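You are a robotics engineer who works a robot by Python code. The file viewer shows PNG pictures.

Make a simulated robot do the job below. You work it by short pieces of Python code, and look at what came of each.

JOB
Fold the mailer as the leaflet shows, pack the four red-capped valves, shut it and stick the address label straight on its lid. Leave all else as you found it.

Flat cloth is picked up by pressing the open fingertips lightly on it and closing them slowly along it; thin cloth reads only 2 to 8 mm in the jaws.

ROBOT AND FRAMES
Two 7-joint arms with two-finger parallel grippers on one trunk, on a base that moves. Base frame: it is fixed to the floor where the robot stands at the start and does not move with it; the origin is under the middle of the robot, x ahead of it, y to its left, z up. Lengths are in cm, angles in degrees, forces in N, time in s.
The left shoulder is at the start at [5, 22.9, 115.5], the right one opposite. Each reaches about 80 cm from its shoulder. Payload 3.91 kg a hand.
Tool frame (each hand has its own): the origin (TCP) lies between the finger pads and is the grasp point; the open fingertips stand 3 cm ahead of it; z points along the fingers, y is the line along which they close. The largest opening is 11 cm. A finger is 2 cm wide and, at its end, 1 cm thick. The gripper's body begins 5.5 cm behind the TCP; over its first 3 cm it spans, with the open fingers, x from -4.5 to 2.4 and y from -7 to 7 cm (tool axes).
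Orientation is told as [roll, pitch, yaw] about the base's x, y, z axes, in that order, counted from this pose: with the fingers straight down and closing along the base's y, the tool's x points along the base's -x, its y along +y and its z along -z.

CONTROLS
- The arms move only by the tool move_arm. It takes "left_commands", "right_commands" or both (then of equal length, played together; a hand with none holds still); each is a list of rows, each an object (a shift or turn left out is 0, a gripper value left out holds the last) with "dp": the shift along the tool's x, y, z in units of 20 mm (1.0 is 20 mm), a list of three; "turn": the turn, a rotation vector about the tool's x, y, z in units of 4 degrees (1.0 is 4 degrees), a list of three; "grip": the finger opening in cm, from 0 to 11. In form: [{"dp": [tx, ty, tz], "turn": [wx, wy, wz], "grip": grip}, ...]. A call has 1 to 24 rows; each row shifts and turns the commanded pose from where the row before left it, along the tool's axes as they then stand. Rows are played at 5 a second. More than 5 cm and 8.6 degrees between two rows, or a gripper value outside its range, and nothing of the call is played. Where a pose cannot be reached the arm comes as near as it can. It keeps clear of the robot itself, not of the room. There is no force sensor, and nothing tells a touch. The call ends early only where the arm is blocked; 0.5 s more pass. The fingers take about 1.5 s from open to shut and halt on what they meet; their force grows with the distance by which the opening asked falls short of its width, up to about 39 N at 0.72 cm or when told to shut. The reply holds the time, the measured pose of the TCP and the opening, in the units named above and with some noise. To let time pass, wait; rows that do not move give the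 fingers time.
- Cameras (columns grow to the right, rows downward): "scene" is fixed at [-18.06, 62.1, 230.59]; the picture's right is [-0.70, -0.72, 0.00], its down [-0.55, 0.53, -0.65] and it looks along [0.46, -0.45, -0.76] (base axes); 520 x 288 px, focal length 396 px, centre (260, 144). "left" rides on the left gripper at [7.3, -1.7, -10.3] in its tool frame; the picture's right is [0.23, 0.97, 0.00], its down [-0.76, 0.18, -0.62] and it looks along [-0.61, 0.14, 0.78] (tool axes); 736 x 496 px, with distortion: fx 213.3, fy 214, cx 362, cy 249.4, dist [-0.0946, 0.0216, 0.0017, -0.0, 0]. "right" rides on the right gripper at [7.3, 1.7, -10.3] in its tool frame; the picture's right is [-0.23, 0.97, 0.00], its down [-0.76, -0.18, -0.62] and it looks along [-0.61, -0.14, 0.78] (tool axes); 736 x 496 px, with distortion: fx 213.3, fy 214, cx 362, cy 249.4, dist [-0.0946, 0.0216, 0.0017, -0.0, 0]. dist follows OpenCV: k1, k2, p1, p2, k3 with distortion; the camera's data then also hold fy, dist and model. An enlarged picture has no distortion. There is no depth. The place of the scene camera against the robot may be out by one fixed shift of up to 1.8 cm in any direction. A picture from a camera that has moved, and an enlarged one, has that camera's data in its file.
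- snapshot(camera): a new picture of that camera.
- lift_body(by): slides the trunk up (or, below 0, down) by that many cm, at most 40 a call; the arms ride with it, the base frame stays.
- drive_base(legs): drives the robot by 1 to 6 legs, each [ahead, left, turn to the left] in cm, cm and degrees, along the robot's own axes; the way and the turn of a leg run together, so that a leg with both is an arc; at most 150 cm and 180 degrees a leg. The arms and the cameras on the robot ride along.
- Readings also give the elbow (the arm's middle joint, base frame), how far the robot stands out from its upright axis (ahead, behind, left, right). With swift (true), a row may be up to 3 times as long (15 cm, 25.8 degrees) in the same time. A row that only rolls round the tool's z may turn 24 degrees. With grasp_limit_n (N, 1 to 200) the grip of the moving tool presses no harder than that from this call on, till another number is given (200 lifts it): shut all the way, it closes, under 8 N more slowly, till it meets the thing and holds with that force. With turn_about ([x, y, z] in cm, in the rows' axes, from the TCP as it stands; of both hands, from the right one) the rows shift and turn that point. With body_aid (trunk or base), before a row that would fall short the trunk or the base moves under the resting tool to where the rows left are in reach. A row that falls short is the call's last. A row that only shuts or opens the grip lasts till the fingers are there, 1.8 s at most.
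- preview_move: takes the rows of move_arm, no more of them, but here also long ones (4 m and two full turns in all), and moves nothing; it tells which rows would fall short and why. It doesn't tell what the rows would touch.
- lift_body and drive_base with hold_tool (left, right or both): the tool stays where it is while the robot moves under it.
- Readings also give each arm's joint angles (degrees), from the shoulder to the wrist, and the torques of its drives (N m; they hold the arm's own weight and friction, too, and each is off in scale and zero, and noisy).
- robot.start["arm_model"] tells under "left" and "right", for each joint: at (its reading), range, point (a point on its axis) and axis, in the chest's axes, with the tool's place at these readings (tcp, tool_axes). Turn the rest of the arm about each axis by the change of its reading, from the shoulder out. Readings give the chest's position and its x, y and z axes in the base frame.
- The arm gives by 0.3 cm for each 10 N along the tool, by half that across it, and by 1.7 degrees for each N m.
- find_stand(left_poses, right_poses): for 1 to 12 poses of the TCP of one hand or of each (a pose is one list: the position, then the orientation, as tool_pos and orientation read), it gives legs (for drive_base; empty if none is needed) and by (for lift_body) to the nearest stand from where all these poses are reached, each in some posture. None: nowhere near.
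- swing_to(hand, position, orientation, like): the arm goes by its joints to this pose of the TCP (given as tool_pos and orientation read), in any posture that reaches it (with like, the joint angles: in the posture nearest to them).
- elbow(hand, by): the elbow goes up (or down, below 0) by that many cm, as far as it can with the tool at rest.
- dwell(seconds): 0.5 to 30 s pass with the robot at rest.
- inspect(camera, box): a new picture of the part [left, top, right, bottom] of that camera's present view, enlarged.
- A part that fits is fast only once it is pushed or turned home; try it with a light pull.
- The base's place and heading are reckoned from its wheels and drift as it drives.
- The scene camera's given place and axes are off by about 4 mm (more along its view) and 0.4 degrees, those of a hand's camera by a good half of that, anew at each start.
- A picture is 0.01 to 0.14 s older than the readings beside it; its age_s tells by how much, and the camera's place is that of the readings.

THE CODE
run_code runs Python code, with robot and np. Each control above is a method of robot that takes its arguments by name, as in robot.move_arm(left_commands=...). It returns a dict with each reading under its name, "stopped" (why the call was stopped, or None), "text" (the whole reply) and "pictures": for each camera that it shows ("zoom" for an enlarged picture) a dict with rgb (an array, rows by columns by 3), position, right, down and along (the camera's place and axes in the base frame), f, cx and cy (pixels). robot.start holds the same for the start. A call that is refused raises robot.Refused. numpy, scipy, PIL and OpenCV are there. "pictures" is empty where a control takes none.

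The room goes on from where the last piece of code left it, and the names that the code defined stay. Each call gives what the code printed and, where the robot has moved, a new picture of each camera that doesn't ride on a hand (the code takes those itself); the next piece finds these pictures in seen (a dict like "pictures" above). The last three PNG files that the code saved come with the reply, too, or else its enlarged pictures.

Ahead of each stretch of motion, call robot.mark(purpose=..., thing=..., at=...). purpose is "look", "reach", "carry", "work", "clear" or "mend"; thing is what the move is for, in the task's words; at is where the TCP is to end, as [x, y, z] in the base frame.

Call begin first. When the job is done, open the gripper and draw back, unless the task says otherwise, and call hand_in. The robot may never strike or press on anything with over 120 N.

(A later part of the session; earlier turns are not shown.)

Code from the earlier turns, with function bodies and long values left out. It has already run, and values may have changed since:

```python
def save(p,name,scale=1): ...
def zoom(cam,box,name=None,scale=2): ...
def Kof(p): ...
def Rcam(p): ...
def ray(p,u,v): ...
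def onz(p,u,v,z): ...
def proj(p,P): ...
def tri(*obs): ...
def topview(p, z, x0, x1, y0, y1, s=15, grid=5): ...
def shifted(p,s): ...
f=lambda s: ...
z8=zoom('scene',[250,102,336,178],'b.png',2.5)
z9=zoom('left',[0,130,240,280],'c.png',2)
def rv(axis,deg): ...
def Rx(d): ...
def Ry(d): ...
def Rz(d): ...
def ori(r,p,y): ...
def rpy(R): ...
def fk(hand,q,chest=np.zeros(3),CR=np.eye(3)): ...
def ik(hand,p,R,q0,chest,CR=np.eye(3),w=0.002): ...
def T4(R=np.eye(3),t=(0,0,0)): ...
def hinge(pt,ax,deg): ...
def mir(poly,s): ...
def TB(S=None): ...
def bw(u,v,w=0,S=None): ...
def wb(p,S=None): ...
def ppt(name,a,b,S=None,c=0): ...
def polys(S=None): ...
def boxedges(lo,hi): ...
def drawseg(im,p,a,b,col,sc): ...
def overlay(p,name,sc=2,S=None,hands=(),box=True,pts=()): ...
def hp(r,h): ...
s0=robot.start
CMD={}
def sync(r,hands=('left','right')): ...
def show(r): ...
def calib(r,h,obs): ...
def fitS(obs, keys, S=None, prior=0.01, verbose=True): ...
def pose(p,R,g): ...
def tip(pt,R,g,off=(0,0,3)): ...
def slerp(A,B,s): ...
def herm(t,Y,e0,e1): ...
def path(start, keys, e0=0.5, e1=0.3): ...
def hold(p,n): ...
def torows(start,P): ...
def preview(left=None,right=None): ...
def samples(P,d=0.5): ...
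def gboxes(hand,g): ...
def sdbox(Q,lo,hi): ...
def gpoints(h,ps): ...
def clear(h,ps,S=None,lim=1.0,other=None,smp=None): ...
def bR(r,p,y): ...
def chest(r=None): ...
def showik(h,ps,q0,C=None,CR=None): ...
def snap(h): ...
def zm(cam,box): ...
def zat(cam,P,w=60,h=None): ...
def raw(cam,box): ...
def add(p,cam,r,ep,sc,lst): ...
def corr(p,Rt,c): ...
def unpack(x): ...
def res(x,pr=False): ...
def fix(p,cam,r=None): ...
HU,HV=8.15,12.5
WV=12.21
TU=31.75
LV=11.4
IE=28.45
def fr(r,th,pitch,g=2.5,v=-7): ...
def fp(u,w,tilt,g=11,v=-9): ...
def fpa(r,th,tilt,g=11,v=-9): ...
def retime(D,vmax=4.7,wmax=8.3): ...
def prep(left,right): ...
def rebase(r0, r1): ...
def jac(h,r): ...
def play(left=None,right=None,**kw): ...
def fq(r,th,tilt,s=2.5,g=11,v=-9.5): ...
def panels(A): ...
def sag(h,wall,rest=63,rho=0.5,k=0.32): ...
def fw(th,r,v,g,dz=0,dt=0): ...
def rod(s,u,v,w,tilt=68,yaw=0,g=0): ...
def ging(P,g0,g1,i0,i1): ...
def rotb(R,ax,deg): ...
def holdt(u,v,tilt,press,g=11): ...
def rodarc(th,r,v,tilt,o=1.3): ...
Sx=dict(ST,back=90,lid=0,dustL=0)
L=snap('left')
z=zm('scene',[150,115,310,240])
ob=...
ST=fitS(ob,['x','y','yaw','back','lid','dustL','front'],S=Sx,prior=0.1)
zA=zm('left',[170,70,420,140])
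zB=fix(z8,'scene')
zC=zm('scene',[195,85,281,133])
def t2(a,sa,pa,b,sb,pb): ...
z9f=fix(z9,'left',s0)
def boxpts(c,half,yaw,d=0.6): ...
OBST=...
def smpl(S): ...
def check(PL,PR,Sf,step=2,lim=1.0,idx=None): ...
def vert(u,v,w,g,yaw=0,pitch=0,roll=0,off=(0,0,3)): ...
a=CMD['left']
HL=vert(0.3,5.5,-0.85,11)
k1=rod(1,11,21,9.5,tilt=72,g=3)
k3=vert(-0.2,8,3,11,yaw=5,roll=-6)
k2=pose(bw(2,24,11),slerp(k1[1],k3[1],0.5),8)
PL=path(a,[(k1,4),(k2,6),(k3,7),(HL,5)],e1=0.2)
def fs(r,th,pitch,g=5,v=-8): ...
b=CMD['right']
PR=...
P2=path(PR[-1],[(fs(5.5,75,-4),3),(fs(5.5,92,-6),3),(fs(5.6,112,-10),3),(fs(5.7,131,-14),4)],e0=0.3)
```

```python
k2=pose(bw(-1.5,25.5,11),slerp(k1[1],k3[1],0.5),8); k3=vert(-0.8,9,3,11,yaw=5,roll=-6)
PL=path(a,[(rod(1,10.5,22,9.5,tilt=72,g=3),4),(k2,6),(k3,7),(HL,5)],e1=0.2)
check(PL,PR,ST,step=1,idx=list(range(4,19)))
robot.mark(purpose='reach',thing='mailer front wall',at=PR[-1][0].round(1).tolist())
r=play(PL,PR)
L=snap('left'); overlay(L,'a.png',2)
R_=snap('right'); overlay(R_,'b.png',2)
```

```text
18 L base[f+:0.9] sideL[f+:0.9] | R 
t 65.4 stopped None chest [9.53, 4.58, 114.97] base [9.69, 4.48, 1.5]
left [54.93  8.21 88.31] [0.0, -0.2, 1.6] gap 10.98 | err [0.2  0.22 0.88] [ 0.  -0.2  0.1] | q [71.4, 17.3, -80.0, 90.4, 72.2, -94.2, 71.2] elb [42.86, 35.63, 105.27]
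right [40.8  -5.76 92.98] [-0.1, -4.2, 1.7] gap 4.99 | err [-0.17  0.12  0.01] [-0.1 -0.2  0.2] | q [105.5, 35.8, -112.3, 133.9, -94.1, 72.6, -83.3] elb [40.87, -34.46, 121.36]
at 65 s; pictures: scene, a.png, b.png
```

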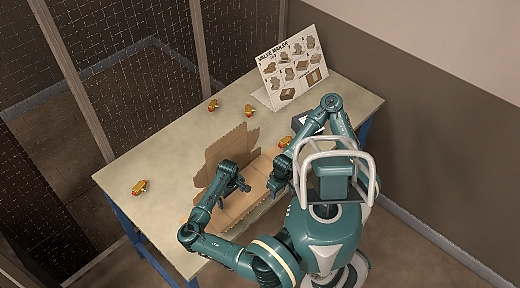

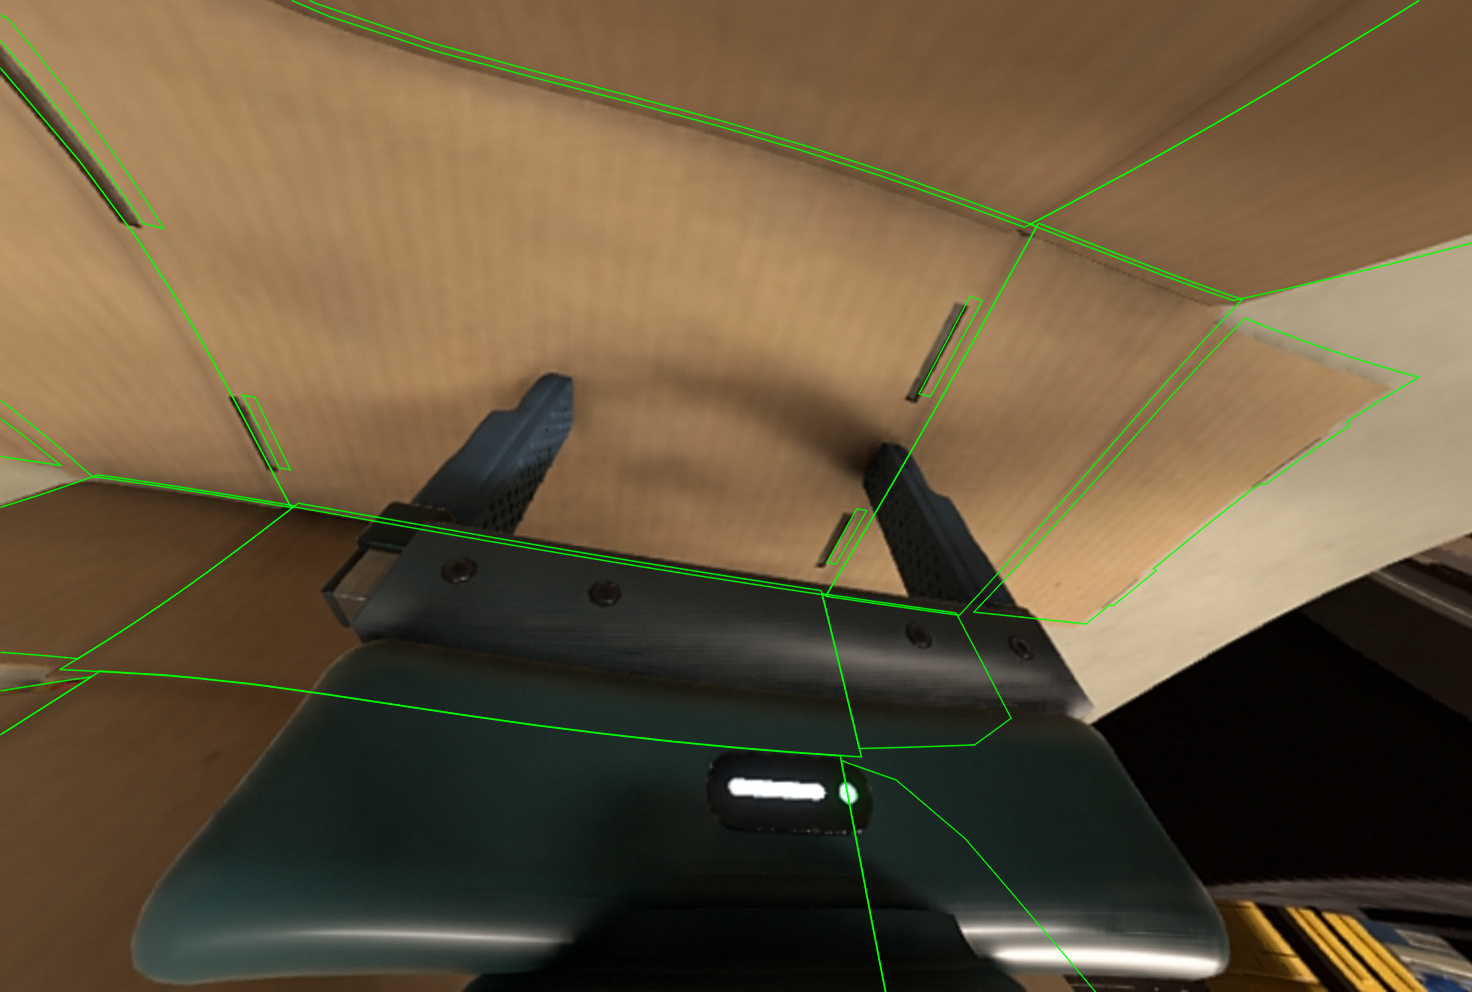

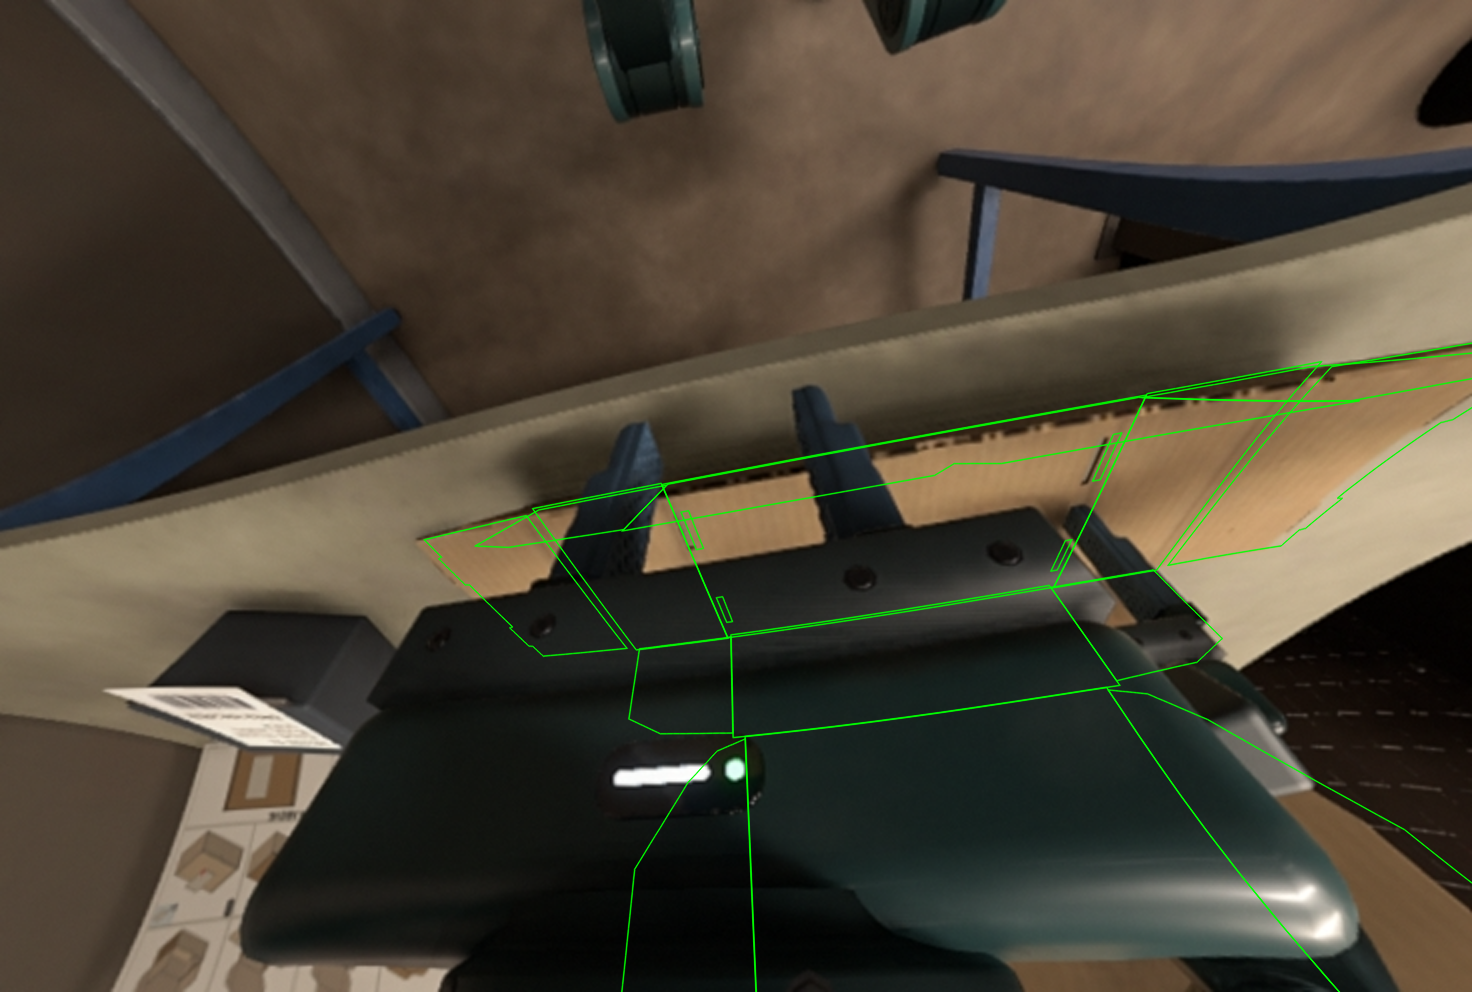

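```python
ob=[(L,2,'base',-5.94,11.86,961,304),(L,2,'base',-2.63,11.86,912,401),(L,2,'base',2.63,11.86,847,514),(L,2,'base',5.94,11.86,820,566),(L,2,'base',-2.63,-11.86,134,226),(L,2,'base',2.63,-11.86,235,397),(L,2,'base',5.94,-11.86,275,470),(L,2,'base',-7.5,IE,1394,387)]
ST=fitS(ob,['x','y','yaw'])
P2=path(CMD['right'],[(fs(5.6,72,-4,4,-7.7),3),(fs(5.5,92,-6,4,-7.7),3),(fs(5.6,112,-10,4,-7.7),3),(fs(5.7,130,-14,4,-7.7),4)],e0=0.5)
preview(right=P2)
robot.mark(purpose='work',thing='mailer front wall',at=P2[-1][0].round(1).tolist())
r=play(right=P2); print(r['right_joint torques'])
L=snap('left'); overlay(L,'a.png',2,S=dict(ST,front=130))
```

```text
{'x': 54.76, 'y': 2.04, 'yaw': 1.12} res [-1. -1. -2. -2.  2. -2. -0. -0.  2. -1.  2. -1. -1. -1. -3. -2.]
preview(13): every row is in reach
t 68.5 stopped None chest [9.5, 4.52, 115.06] base [9.69, 4.48, 1.4]
left [54.96  8.11 88.3 ] [0.0, -0.1, 1.7] gap 10.98 | err [0.23 0.12 0.87] [ 0.  -0.1  0.2] | q [71.3, 17.2, -80.1, 90.0, 72.1, -94.1, 71.0] elb [42.64, 35.72, 105.87]
right [48.55 -5.66 92.3 ] [0.0, -13.8, 1.2] gap 4.01 | err [-0.18  0.12  0.11] [-0.   0.2  0.1] | q [104.5, 34.9, -114.5, 124.8, -103.7, 70.1, -87.7] elb [41.35, -34.12, 121.09]
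[9.56, 0.99, 5.15, -1.16, -0.8, -0.1, -0.1]
at 68 s; pictures: scene, a.png
```

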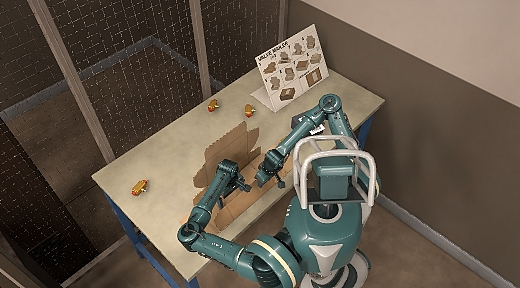

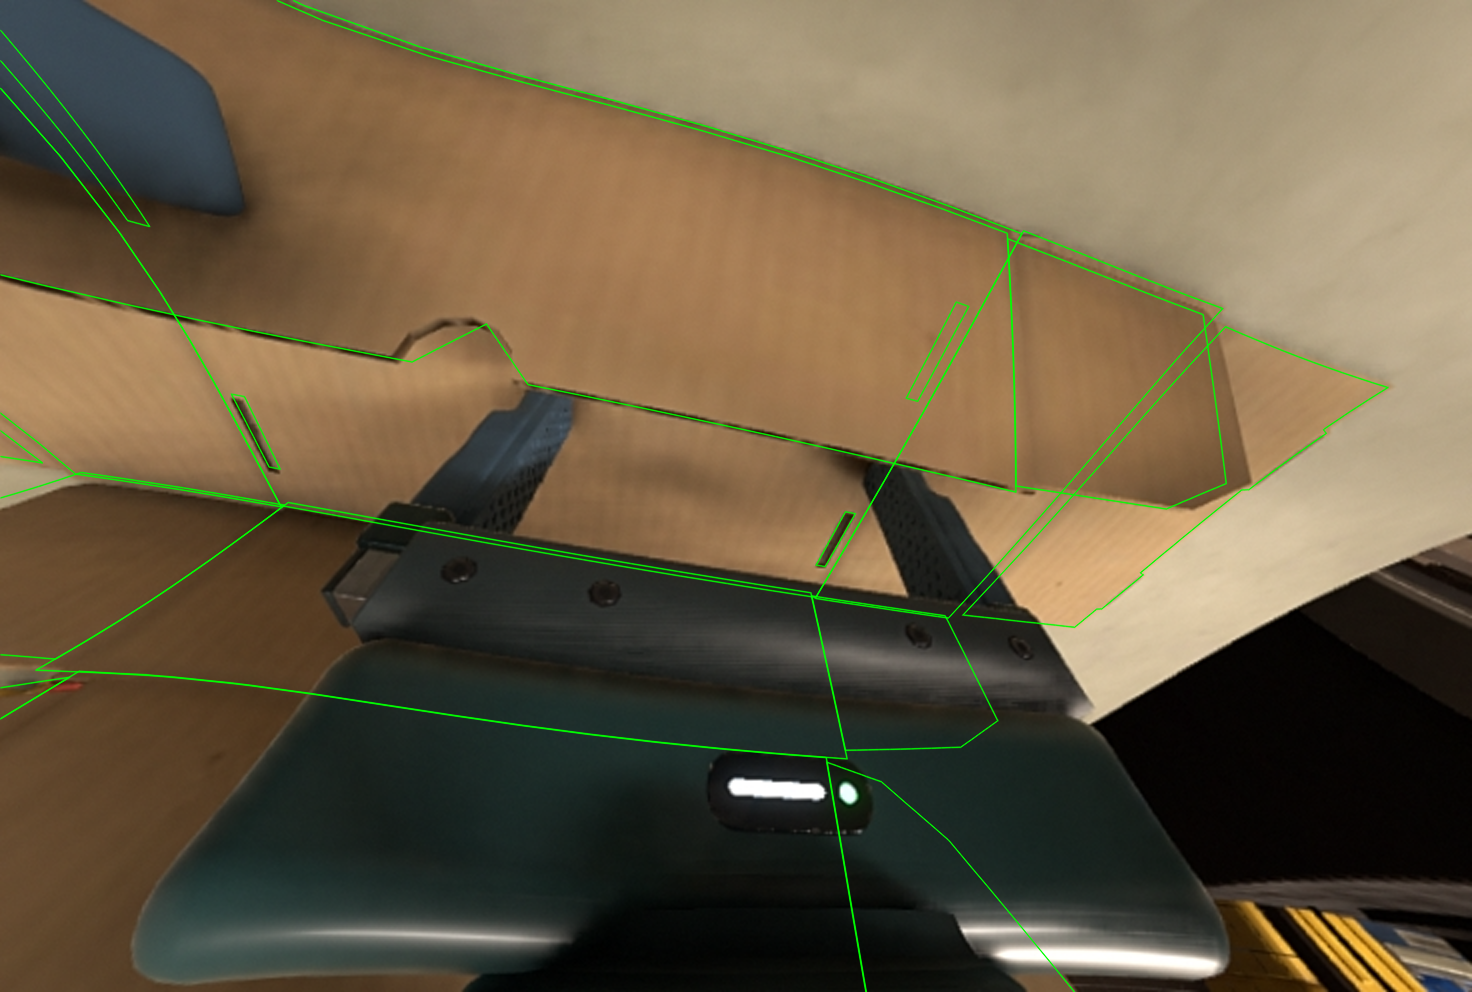

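```python
def earpose(hand,s,fb,phi,r,w,tilt,yaw,S=None,extra=0.0):
    # fb=-1 front ear, +1 back ear; s=+1 left, -1 right. Tip placed so that it just touches the ear at angle phi
    t=np.radians(phi); d=np.array([-fb*np.sin(t),s*np.cos(t)]); n=np.array([fb*np.cos(t),s*np.sin(t)]); h=np.array([fb*HU,s*WV])
    name=('fe' if fb<0 else 'be')+('L' if s>0 else 'R'); Q=dict(S or ST,front=90,back=90); Q[name]=phi
    E=samples({name:polys(Q)[name]},0.25)[name]
    for o in np.arange(4,0.3,-0.05):
        c=h+r*d+o*n; ps=rod(s,c[0],c[1],w,tilt,yaw); X=(E-ps[0])@ps[1]; B=gboxes(hand,0)
        if min(sdbox(X,*B[k]).min() for k in ('f+','f-','F+','F-'))<0.27: break
    c=h+r*d+(o+extra)*n
    return rod(s,c[0],c[1],w,tilt,yaw)
ST.update(front=89,back=92)
k1=fs(5.6,100,-8,2,-8.3); k2=fs(5.4,76,-4,0,-10.5)
e0=earpose('right',-1,-1,0,5.3,3.0,20,60,extra=1.0)
PRa=path(CMD['right'],[(k1,3),(k2,3),(e0,6)],e1=0.6)
def yw(s,tilt,yaw,spin): return Rz(ST['yaw']+yaw)@Rx(-s*tilt)@ori(0,0,90*s+spin)
def rod(s,u,v,w,tilt=68,yaw=0,g=0,spin=None):
    return tip(bw(u,v,w),yw(s,tilt,yaw,SPIN if spin is None else spin),g)
SPIN=0
def ek(hand,s,fb,phi,r,w,tilt,yaw,spin,extra=0):
    global SPIN
    SPIN=spin; p=earpose(hand,s,fb,phi,r,w,tilt,yaw,extra=extra); SPIN=0; return p
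FRk=[(ek('right',-1,-1,0,5.3,3.0,12,0,65,1.0),6),(ek('right',-1,-1,30,5.3,2.6,20,0,42),3),(ek('right',-1,-1,65,5.3,2.6,30,0,22),3),(ek('right',-1,-1,100,5.3,2.6,38,0,6),3),(ek('right',-1,-1,134,5.3,2.6,42,0,0),4)]
PRa=path(CMD['right'],[(k1,3),(k2,3)]+FRk)
preview(right=PRa)
for (ps,n),ph in zip(FRk,(0,30,65,100,134)): print(ph,wb(ps[0]+ps[1]@[0,0,3]).round(1),clear('right',ps,smp=smpl(dict(ST,feR=ph)),other=CMD['left']))
check(None,PRa,ST,idx=[5,7,9,10])
```

```text
preview(26): every row is in reach
0 [-10.9 -17.5   3. ] 
30 [ -6.6 -17.4   2.6] feR[f+:0.3 F+:0.3]
65 [ -3.9 -15.7   2.6] feR[f+:0.2 f-:0.9]
100 [ -2.8 -12.3   2.6] feR[f-:0.3 f+:0.4]
134 [-3.4 -9.5  2.6] feR[f-:0.3 f+:1.0]
5 L base[f-:-0.4 f+:-0.4] sideL[f+:0.1] table:-0.57 | R 
7 L base[f-:-0.4 f+:-0.4] sideL[f+:0.1] table:-0.57 | R 
9 L base[f-:-0.4 f+:-0.4] sideL[f+:0.1] table:-0.57 | R 
10 L base[f-:-0.4 f+:-0.4] sideL[f+:0.1] table:-0.57 | R
at 68 s; pictures: scene
```

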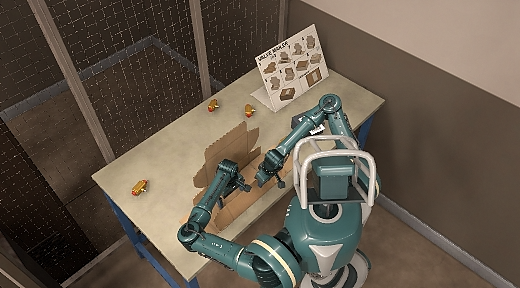

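```python
P1=path(CMD['right'],[(k1,3),(k2,3),FRk[0]])
robot.mark(purpose='reach',thing='mailer right front ear',at=P1[-1][0].round(1).tolist())
r=play(right=P1)
L=snap('left'); overlay(L,'a.png',2)
z=zm('scene',[150,115,310,240]); overlay(z,'b.png',2.5)
```

```text
t 71.3 stopped None chest [9.59, 4.43, 114.83] base [9.69, 4.48, 1.5]
left [54.97  8.1  88.3 ] [0.1, -0.1, 1.7] gap 10.99 | err [0.24 0.11 0.87] [ 0.1 -0.1  0.2] | q [71.5, 17.1, -80.0, 90.1, 72.3, -94.3, 71.1] elb [42.84, 35.59, 105.55]
right [ 44.17 -16.13  91.27] [10.9, 4.9, -23.4] gap 0.01 | err [-0.05  0.17  0.06] [-0.1 -0.1 -0. ] | q [103.2, 65.8, -116.2, 129.6, -88.9, 65.2, -93.7] elb [30.0, -45.53, 117.37]
at 71 s; pictures: scene, a.png, b.png
```

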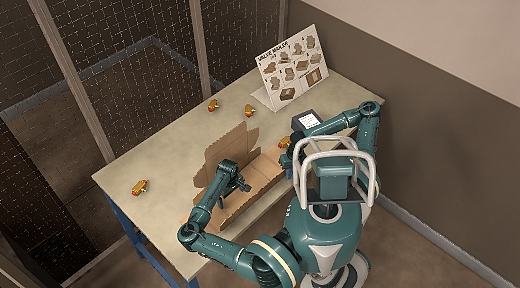

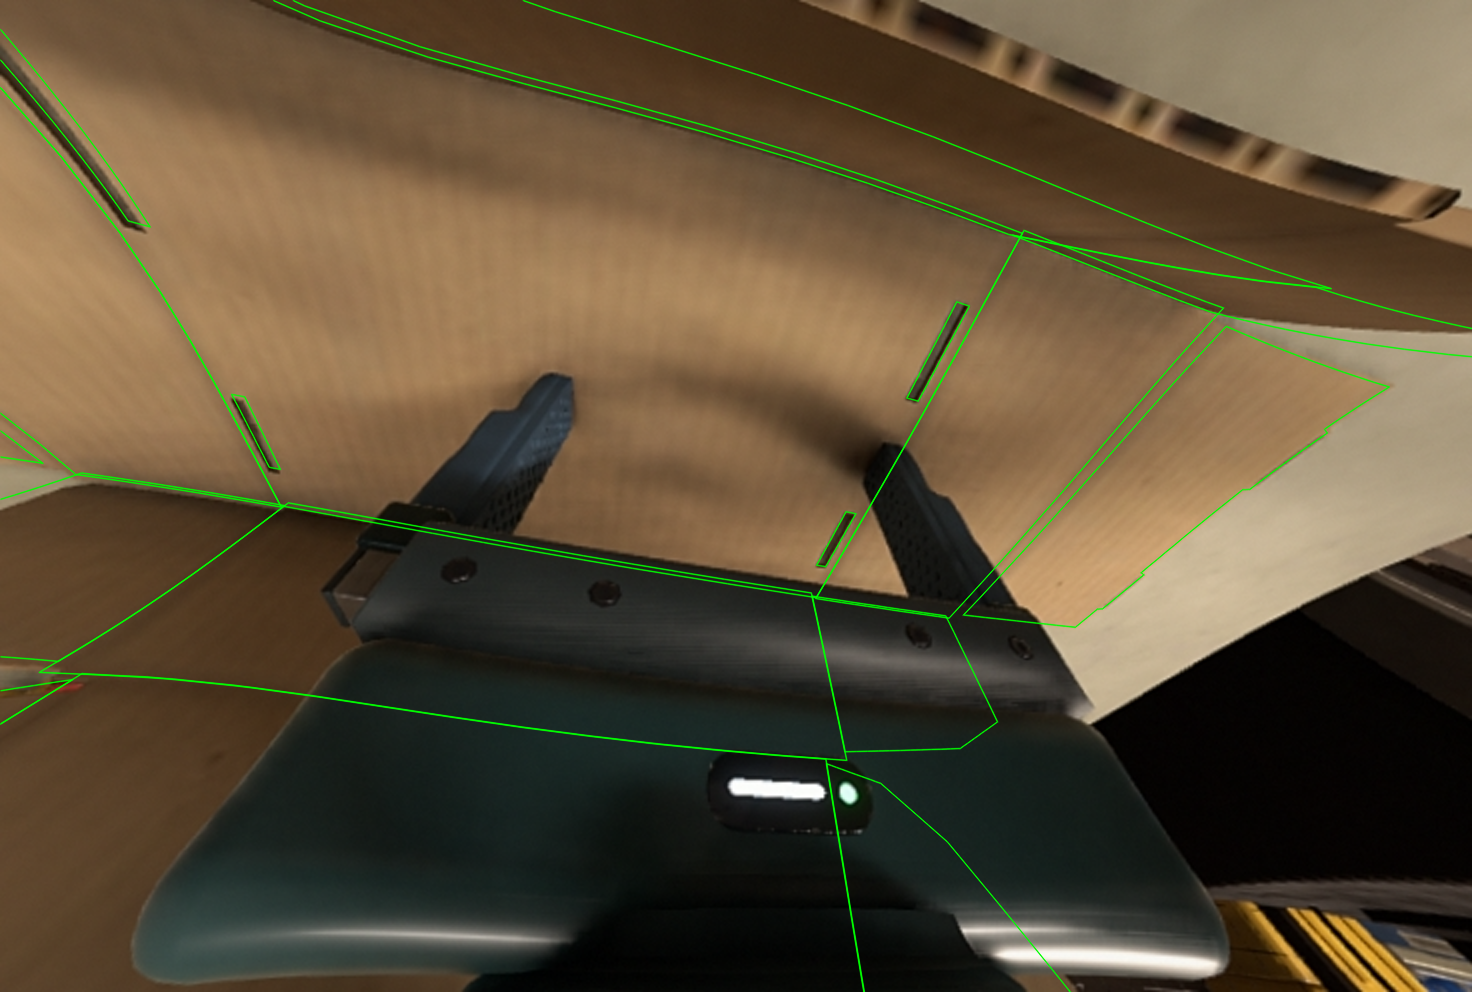

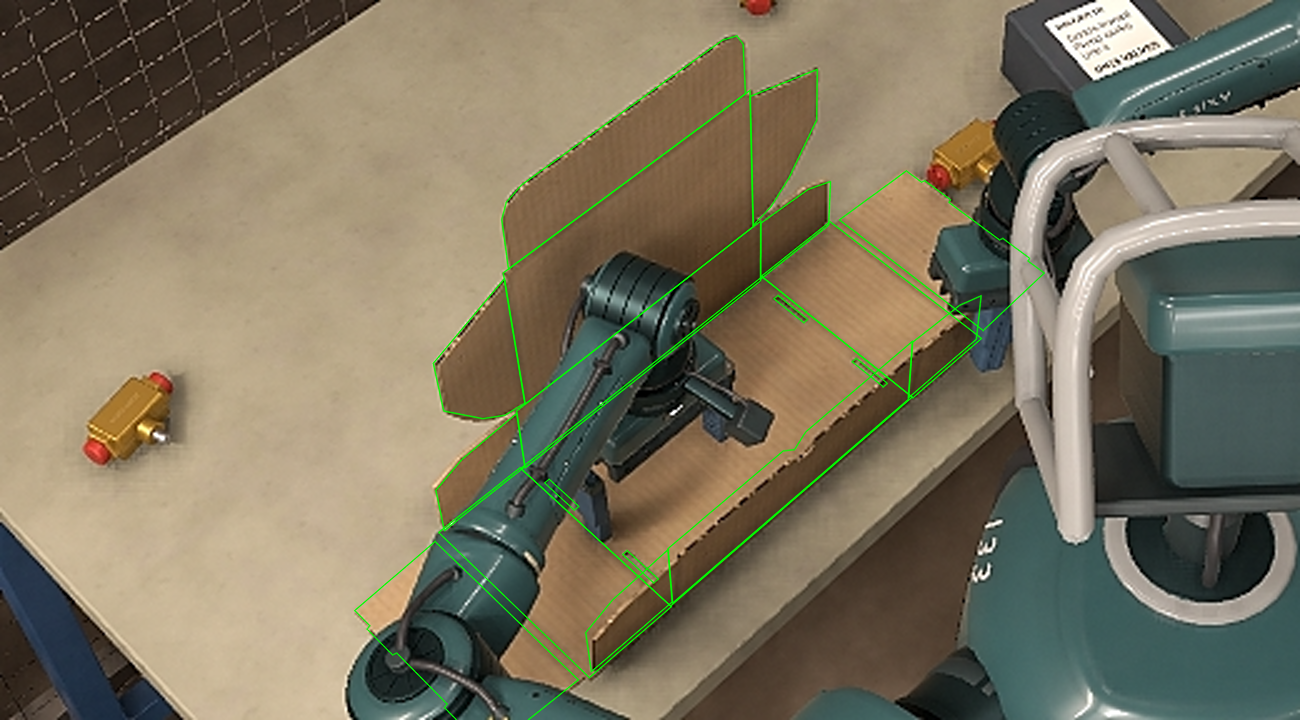

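```python
ST['front']=83
FRk=[(ek('right',-1,-1,28,5.3,2.6,20,0,42),4),(ek('right',-1,-1,65,5.3,2.6,30,0,22),3),(ek('right',-1,-1,103,5.3,2.6,38,0,6),3),(ek('right',-1,-1,141,5.3,2.6,42,0,0),4)]
P1=path(CMD['right'],FRk); preview(right=P1)
print(clear('right',P1[-1],smp=smpl(dict(ST,feR=141)),other=CMD['left']))
robot.mark(purpose='work',thing='mailer right front ear',at=P1[-1][0].round(1).tolist())
r=play(right=P1)
L=snap('left'); overlay(L,'a.png',2,S=dict(ST,feR=141))
z=zm('scene',[215,150,301,215]); overlay(z,'b.png',2.5,S=dict(ST,feR=141))
```

```text
preview(14): every row is in reach
feR[f-:0.6]
t 74.5 stopped None chest [9.6, 4.45, 115.3] base [9.69, 4.48, 1.5]
left [54.98  8.09 88.3 ] [0.1, -0.1, 1.7] gap 10.99 | err [0.25 0.1  0.87] [ 0.1 -0.1  0.2] | q [71.9, 17.3, -81.3, 89.9, 72.7, -93.0, 71.2] elb [42.74, 35.62, 106.21]
right [51.14 -8.95 90.23] [0.2, 41.9, -88.7] gap 0.01 | err [-0.07  0.03  0.12] [-0.1 -0.2  0. ] | q [90.7, 58.6, -112.0, 110.4, -59.7, 40.6, -59.5] elb [33.87, -43.24, 114.88]
at 75 s; pictures: scene, a.png, b.png
```

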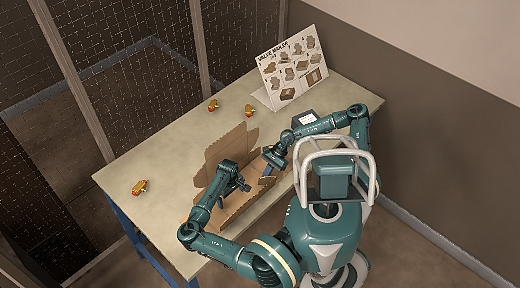

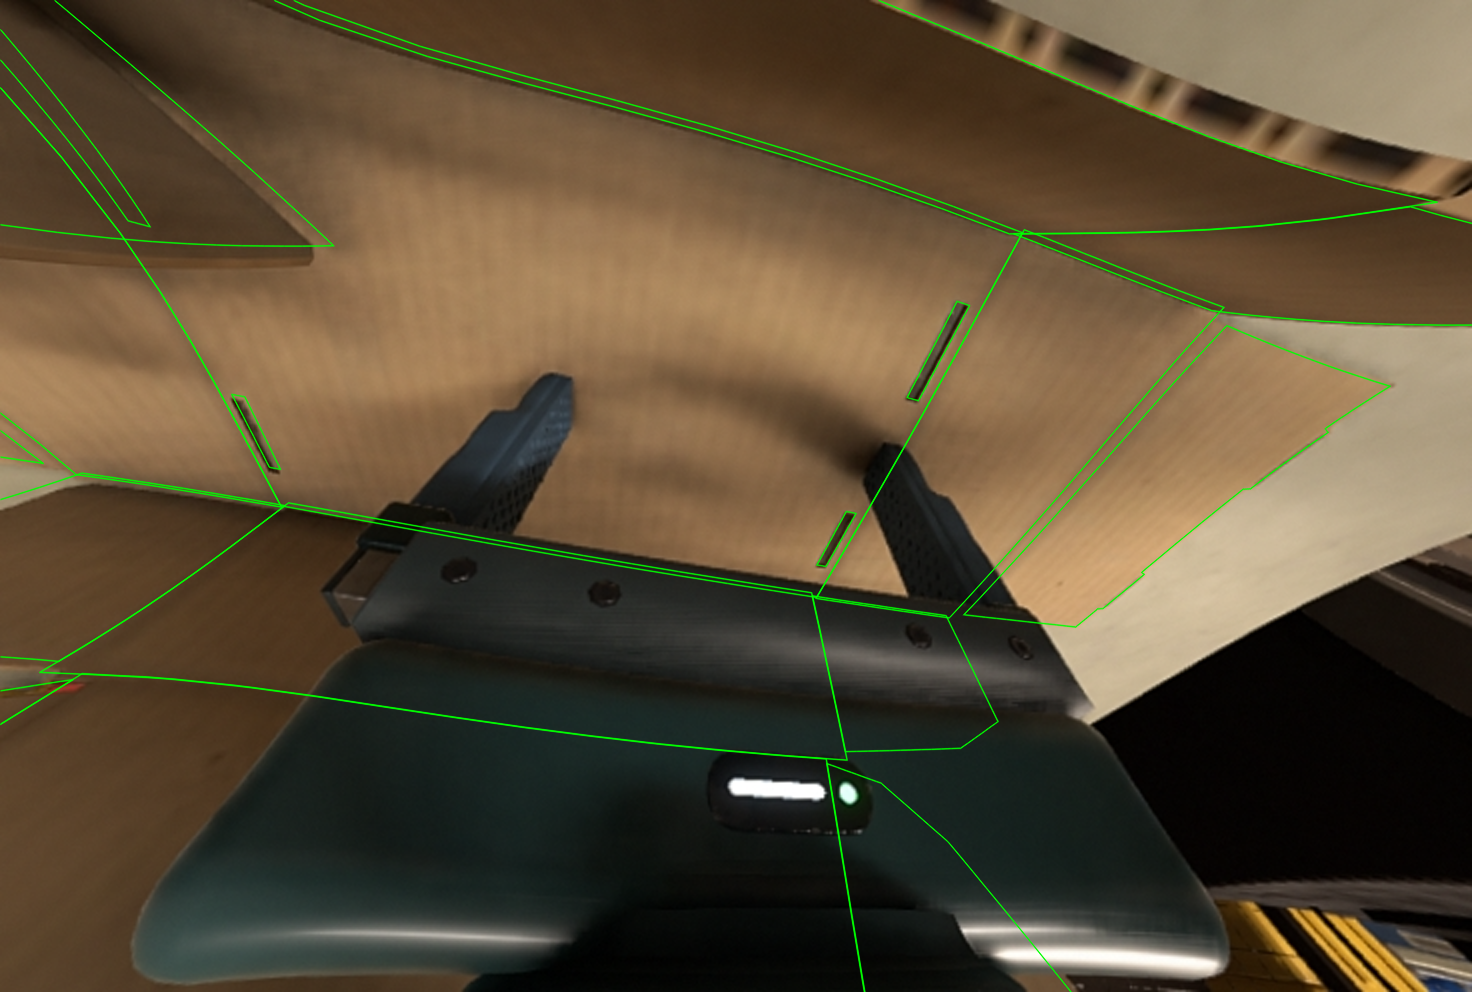

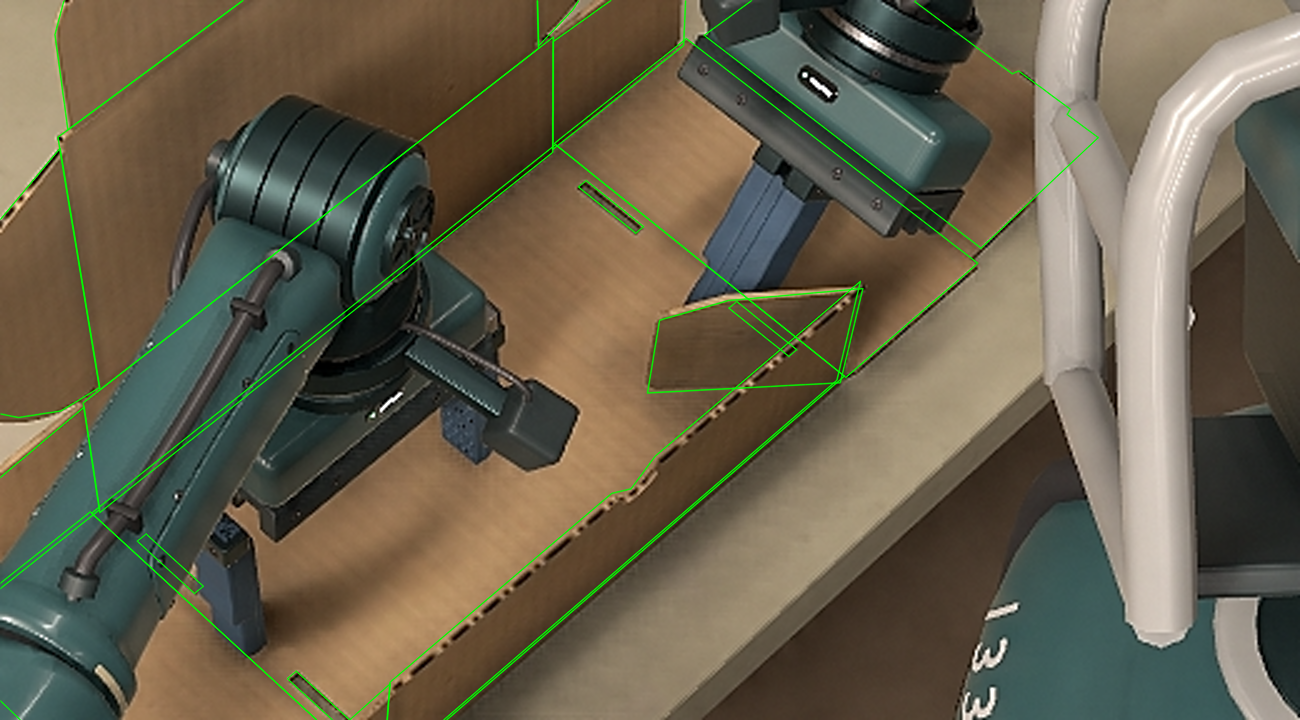

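```python
BRk=[(ek('right',-1,1,0,5.6,3.4,54,0,0,0.8),4),(ek('right',-1,1,28,5.8,2.8,55,5,0),3),(ek('right',-1,1,62,5.6,2.6,55,14,0),3),(ek('right',-1,1,101,5.3,2.6,55,22,0),3),(ek('right',-1,1,142,5.3,2.6,55,22,0),4)]
P1=path(CMD['right'],[(ek('right',-1,-1,105,5.3,2.7,43,0,0),3),(rod(-1,-1,-17.5,3.6,48),3),(rod(-1,5.2,-21.8,5.2,52),3),(rod(-1,10.6,-21.6,5.2,53),3),BRk[0]])
P2=path(P1[-1],BRk[1:])
preview(right=P1+P2)
for (ps,n),ph in zip(BRk,(0,28,62,101,142)): print(ph,wb(ps[0]+ps[1]@[0,0,3]).round(1),clear('right',ps,smp=smpl(dict(ST,feR=92,beR=ph)),other=CMD['left'],lim=1.5))
for i in range(4,16): print(i,clear('right',P1[i],smp=smpl(dict(ST,feR=92)),lim=1.3))
```

```text
preview(29): every row is in reach
0 [ 10.1 -17.8   3.4] beR[F-:0.9 f-:1.1]
28 [  6.5 -17.9   2.8] beR[f-:0.4 f+:1.2] V2[ctl:0.9]
62 [  3.6 -15.6   2.6] beR[f-:0.3 f+:0.6] dustR[cam:0.9]
101 [  2.7 -12.3   2.6] beR[f+:0.3 f-:0.8] dustR[cam:-1.2 stalk:0.6 body:1.3]
142 [ 3.9 -8.8  2.6] back[F+:0.8] lid[cam:0.6 F+:1.4] beR[f+:0.2 F+:0.4 f-:1.1] dustR[cam:-1.4 body:-0.6 wrist:-0.1]
4 
5 
6 
7 
8 
9 
10 
11 
12 
13 
14 beR[f-:1.3]
15 beR[F-:0.9 f-:1.1]
at 75 s; pictures: scene
```

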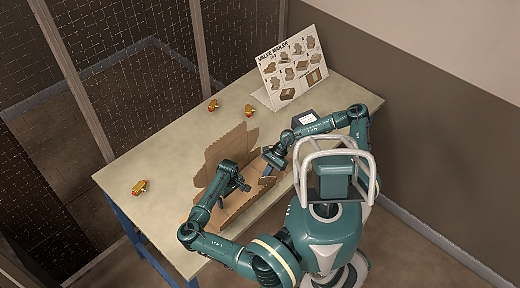

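```python
BRk=[(ek('right',-1,1,0,5.6,3.6,53,0,0,0.8),4),(ek('right',-1,1,28,5.8,3.2,54,-5,0),3),(ek('right',-1,1,62,5.6,2.7,55,-14,0),3),(ek('right',-1,1,101,5.3,2.6,55,-22,0),3),(ek('right',-1,1,142,5.3,2.6,55,-25,0),4)]
P1=path(CMD['right'],[(ek('right',-1,-1,105,5.3,2.7,43,0,0),3),(rod(-1,-1,-17.5,3.6,48),3),(rod(-1,5.2,-21.8,5.2,52),3),(rod(-1,10.6,-21.6,5.2,53),3),BRk[0]])
P2=path(P1[-1],BRk[1:])
preview(right=P1+P2)
for (ps,n),ph in zip(BRk,(0,28,62,101,142)): print(ph,wb(ps[0]+ps[1]@[0,0,3]).round(1),clear('right',ps,smp=smpl(dict(ST,feR=92,beR=ph)),other=CMD['left'],lim=1.5))
```

```text
preview(29): every row is in reach
0 [ 10.1 -17.8   3.6] beR[F-:0.9 f-:1.1]
28 [  6.5 -17.9   3.2] beR[f-:0.4 f+:1.3 F-:1.3]
62 [  3.8 -15.9   2.7] beR[f-:0.4 f+:1.0]
101 [  2.8 -12.    2.6] beR[f-:0.2 f+:0.4]
142 [ 4.1 -8.7  2.6] feR[body:0.3] beR[f+:0.2 f-:0.6] dustR[body:1.4]
at 75 s; pictures: scene
```

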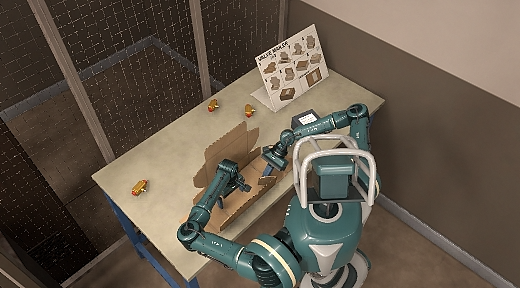

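```python
robot.mark(purpose='reach',thing='mailer right back ear',at=P1[-1][0].round(1).tolist())
r=play(right=P1)
z=zm('scene',[215,140,301,205]); overlay(z,'a.png',2.5,S=dict(ST,feR=92))
R_=snap('right'); overlay(R_,'b.png',2,S=dict(ST,feR=92))
```

```text
t 78.6 stopped None chest [9.49, 4.43, 115.22] base [9.69, 4.48, 1.5]
left [54.98  8.09 88.3 ] [0.1, -0.1, 1.7] gap 10.99 | err [0.25 0.1  0.87] [ 0.1 -0.1  0.2] | q [72.1, 17.3, -81.2, 89.9, 72.9, -93.2, 71.2] elb [42.8, 35.46, 106.15]
right [ 65.13 -17.91  90.64] [0.2, 53.0, -88.6] gap 0.01 | err [-0.07  0.06 -0.05] [ 0.  -0.1  0.1] | q [79.8, 47.9, -98.5, 63.0, -32.4, 67.4, -95.4] elb [37.36, -39.35, 110.82]
at 79 s; pictures: scene, a.png, b.png
```

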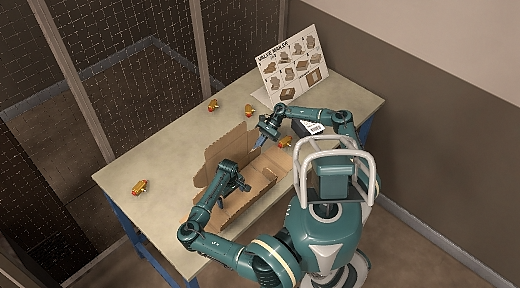

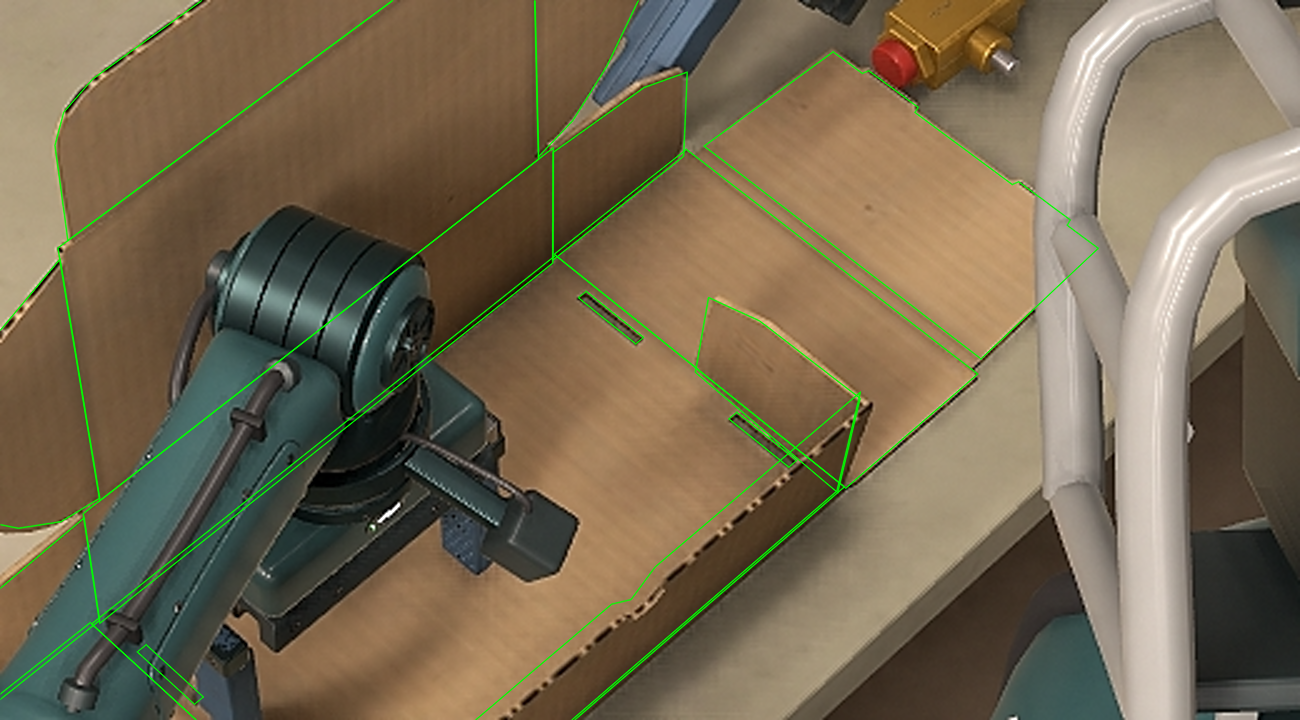

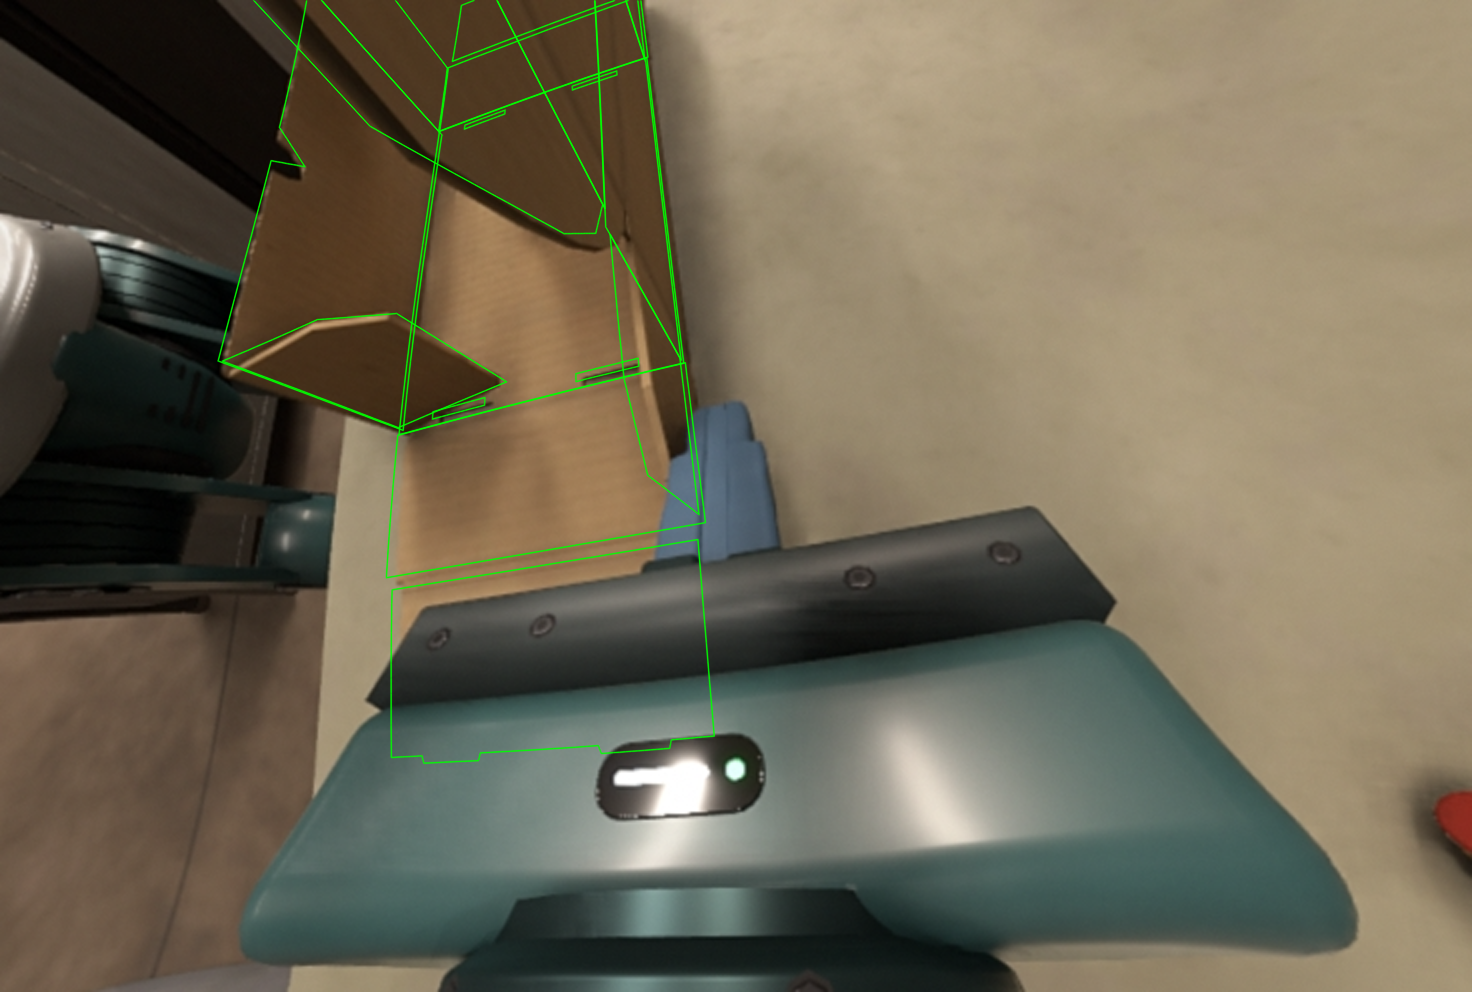

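```python
ST['feR']=92; ST['front']=82
BRk=[(ek('right',-1,1,28,5.8,3.2,54,-5,0),3),(ek('right',-1,1,62,5.6,2.7,55,-13,0),3),(ek('right',-1,1,101,5.3,2.6,55,-19,0),3),(ek('right',-1,1,142,5.3,2.6,55,-20,0),4)]
P2=path(CMD['right'],BRk)
P3=hold(P2[-1],2)+path(P2[-1],[(ek('right',-1,1,108,5.3,2.7,53,-18,0),3),(rod(-1,1.8,-17,4.0,46,-10),4)])
robot.mark(purpose='work',thing='mailer right back ear',at=P2[-1][0].round(1).tolist())
r=play(right=P2+P3)
z=zm('scene',[200,130,301,205]); overlay(z,'a.png',2.5,S=dict(ST,beR=92))
R_=snap('right'); overlay(R_,'b.png',2,S=dict(ST,beR=92))
```

```text
t 83.4 stopped None chest [9.52, 4.43, 115.24] base [9.69, 4.48, 1.5]
left [54.94  8.08 88.28] [0.0, -0.3, 1.6] gap 10.98 | err [0.21 0.09 0.85] [ 0.  -0.3  0.1] | q [72.1, 17.3, -81.2, 90.0, 72.7, -93.0, 71.1] elb [42.8, 35.46, 106.15]
right [ 56.46 -16.96  91.23] [0.0, 45.9, -98.7] gap 0.01 | err [-0.1   0.09 -0.13] [-0.1  0.   0.2] | q [90.1, 65.6, -109.8, 99.3, -46.8, 45.2, -72.0] elb [30.33, -45.17, 114.31]
at 83 s; pictures: scene, a.png, b.png
```

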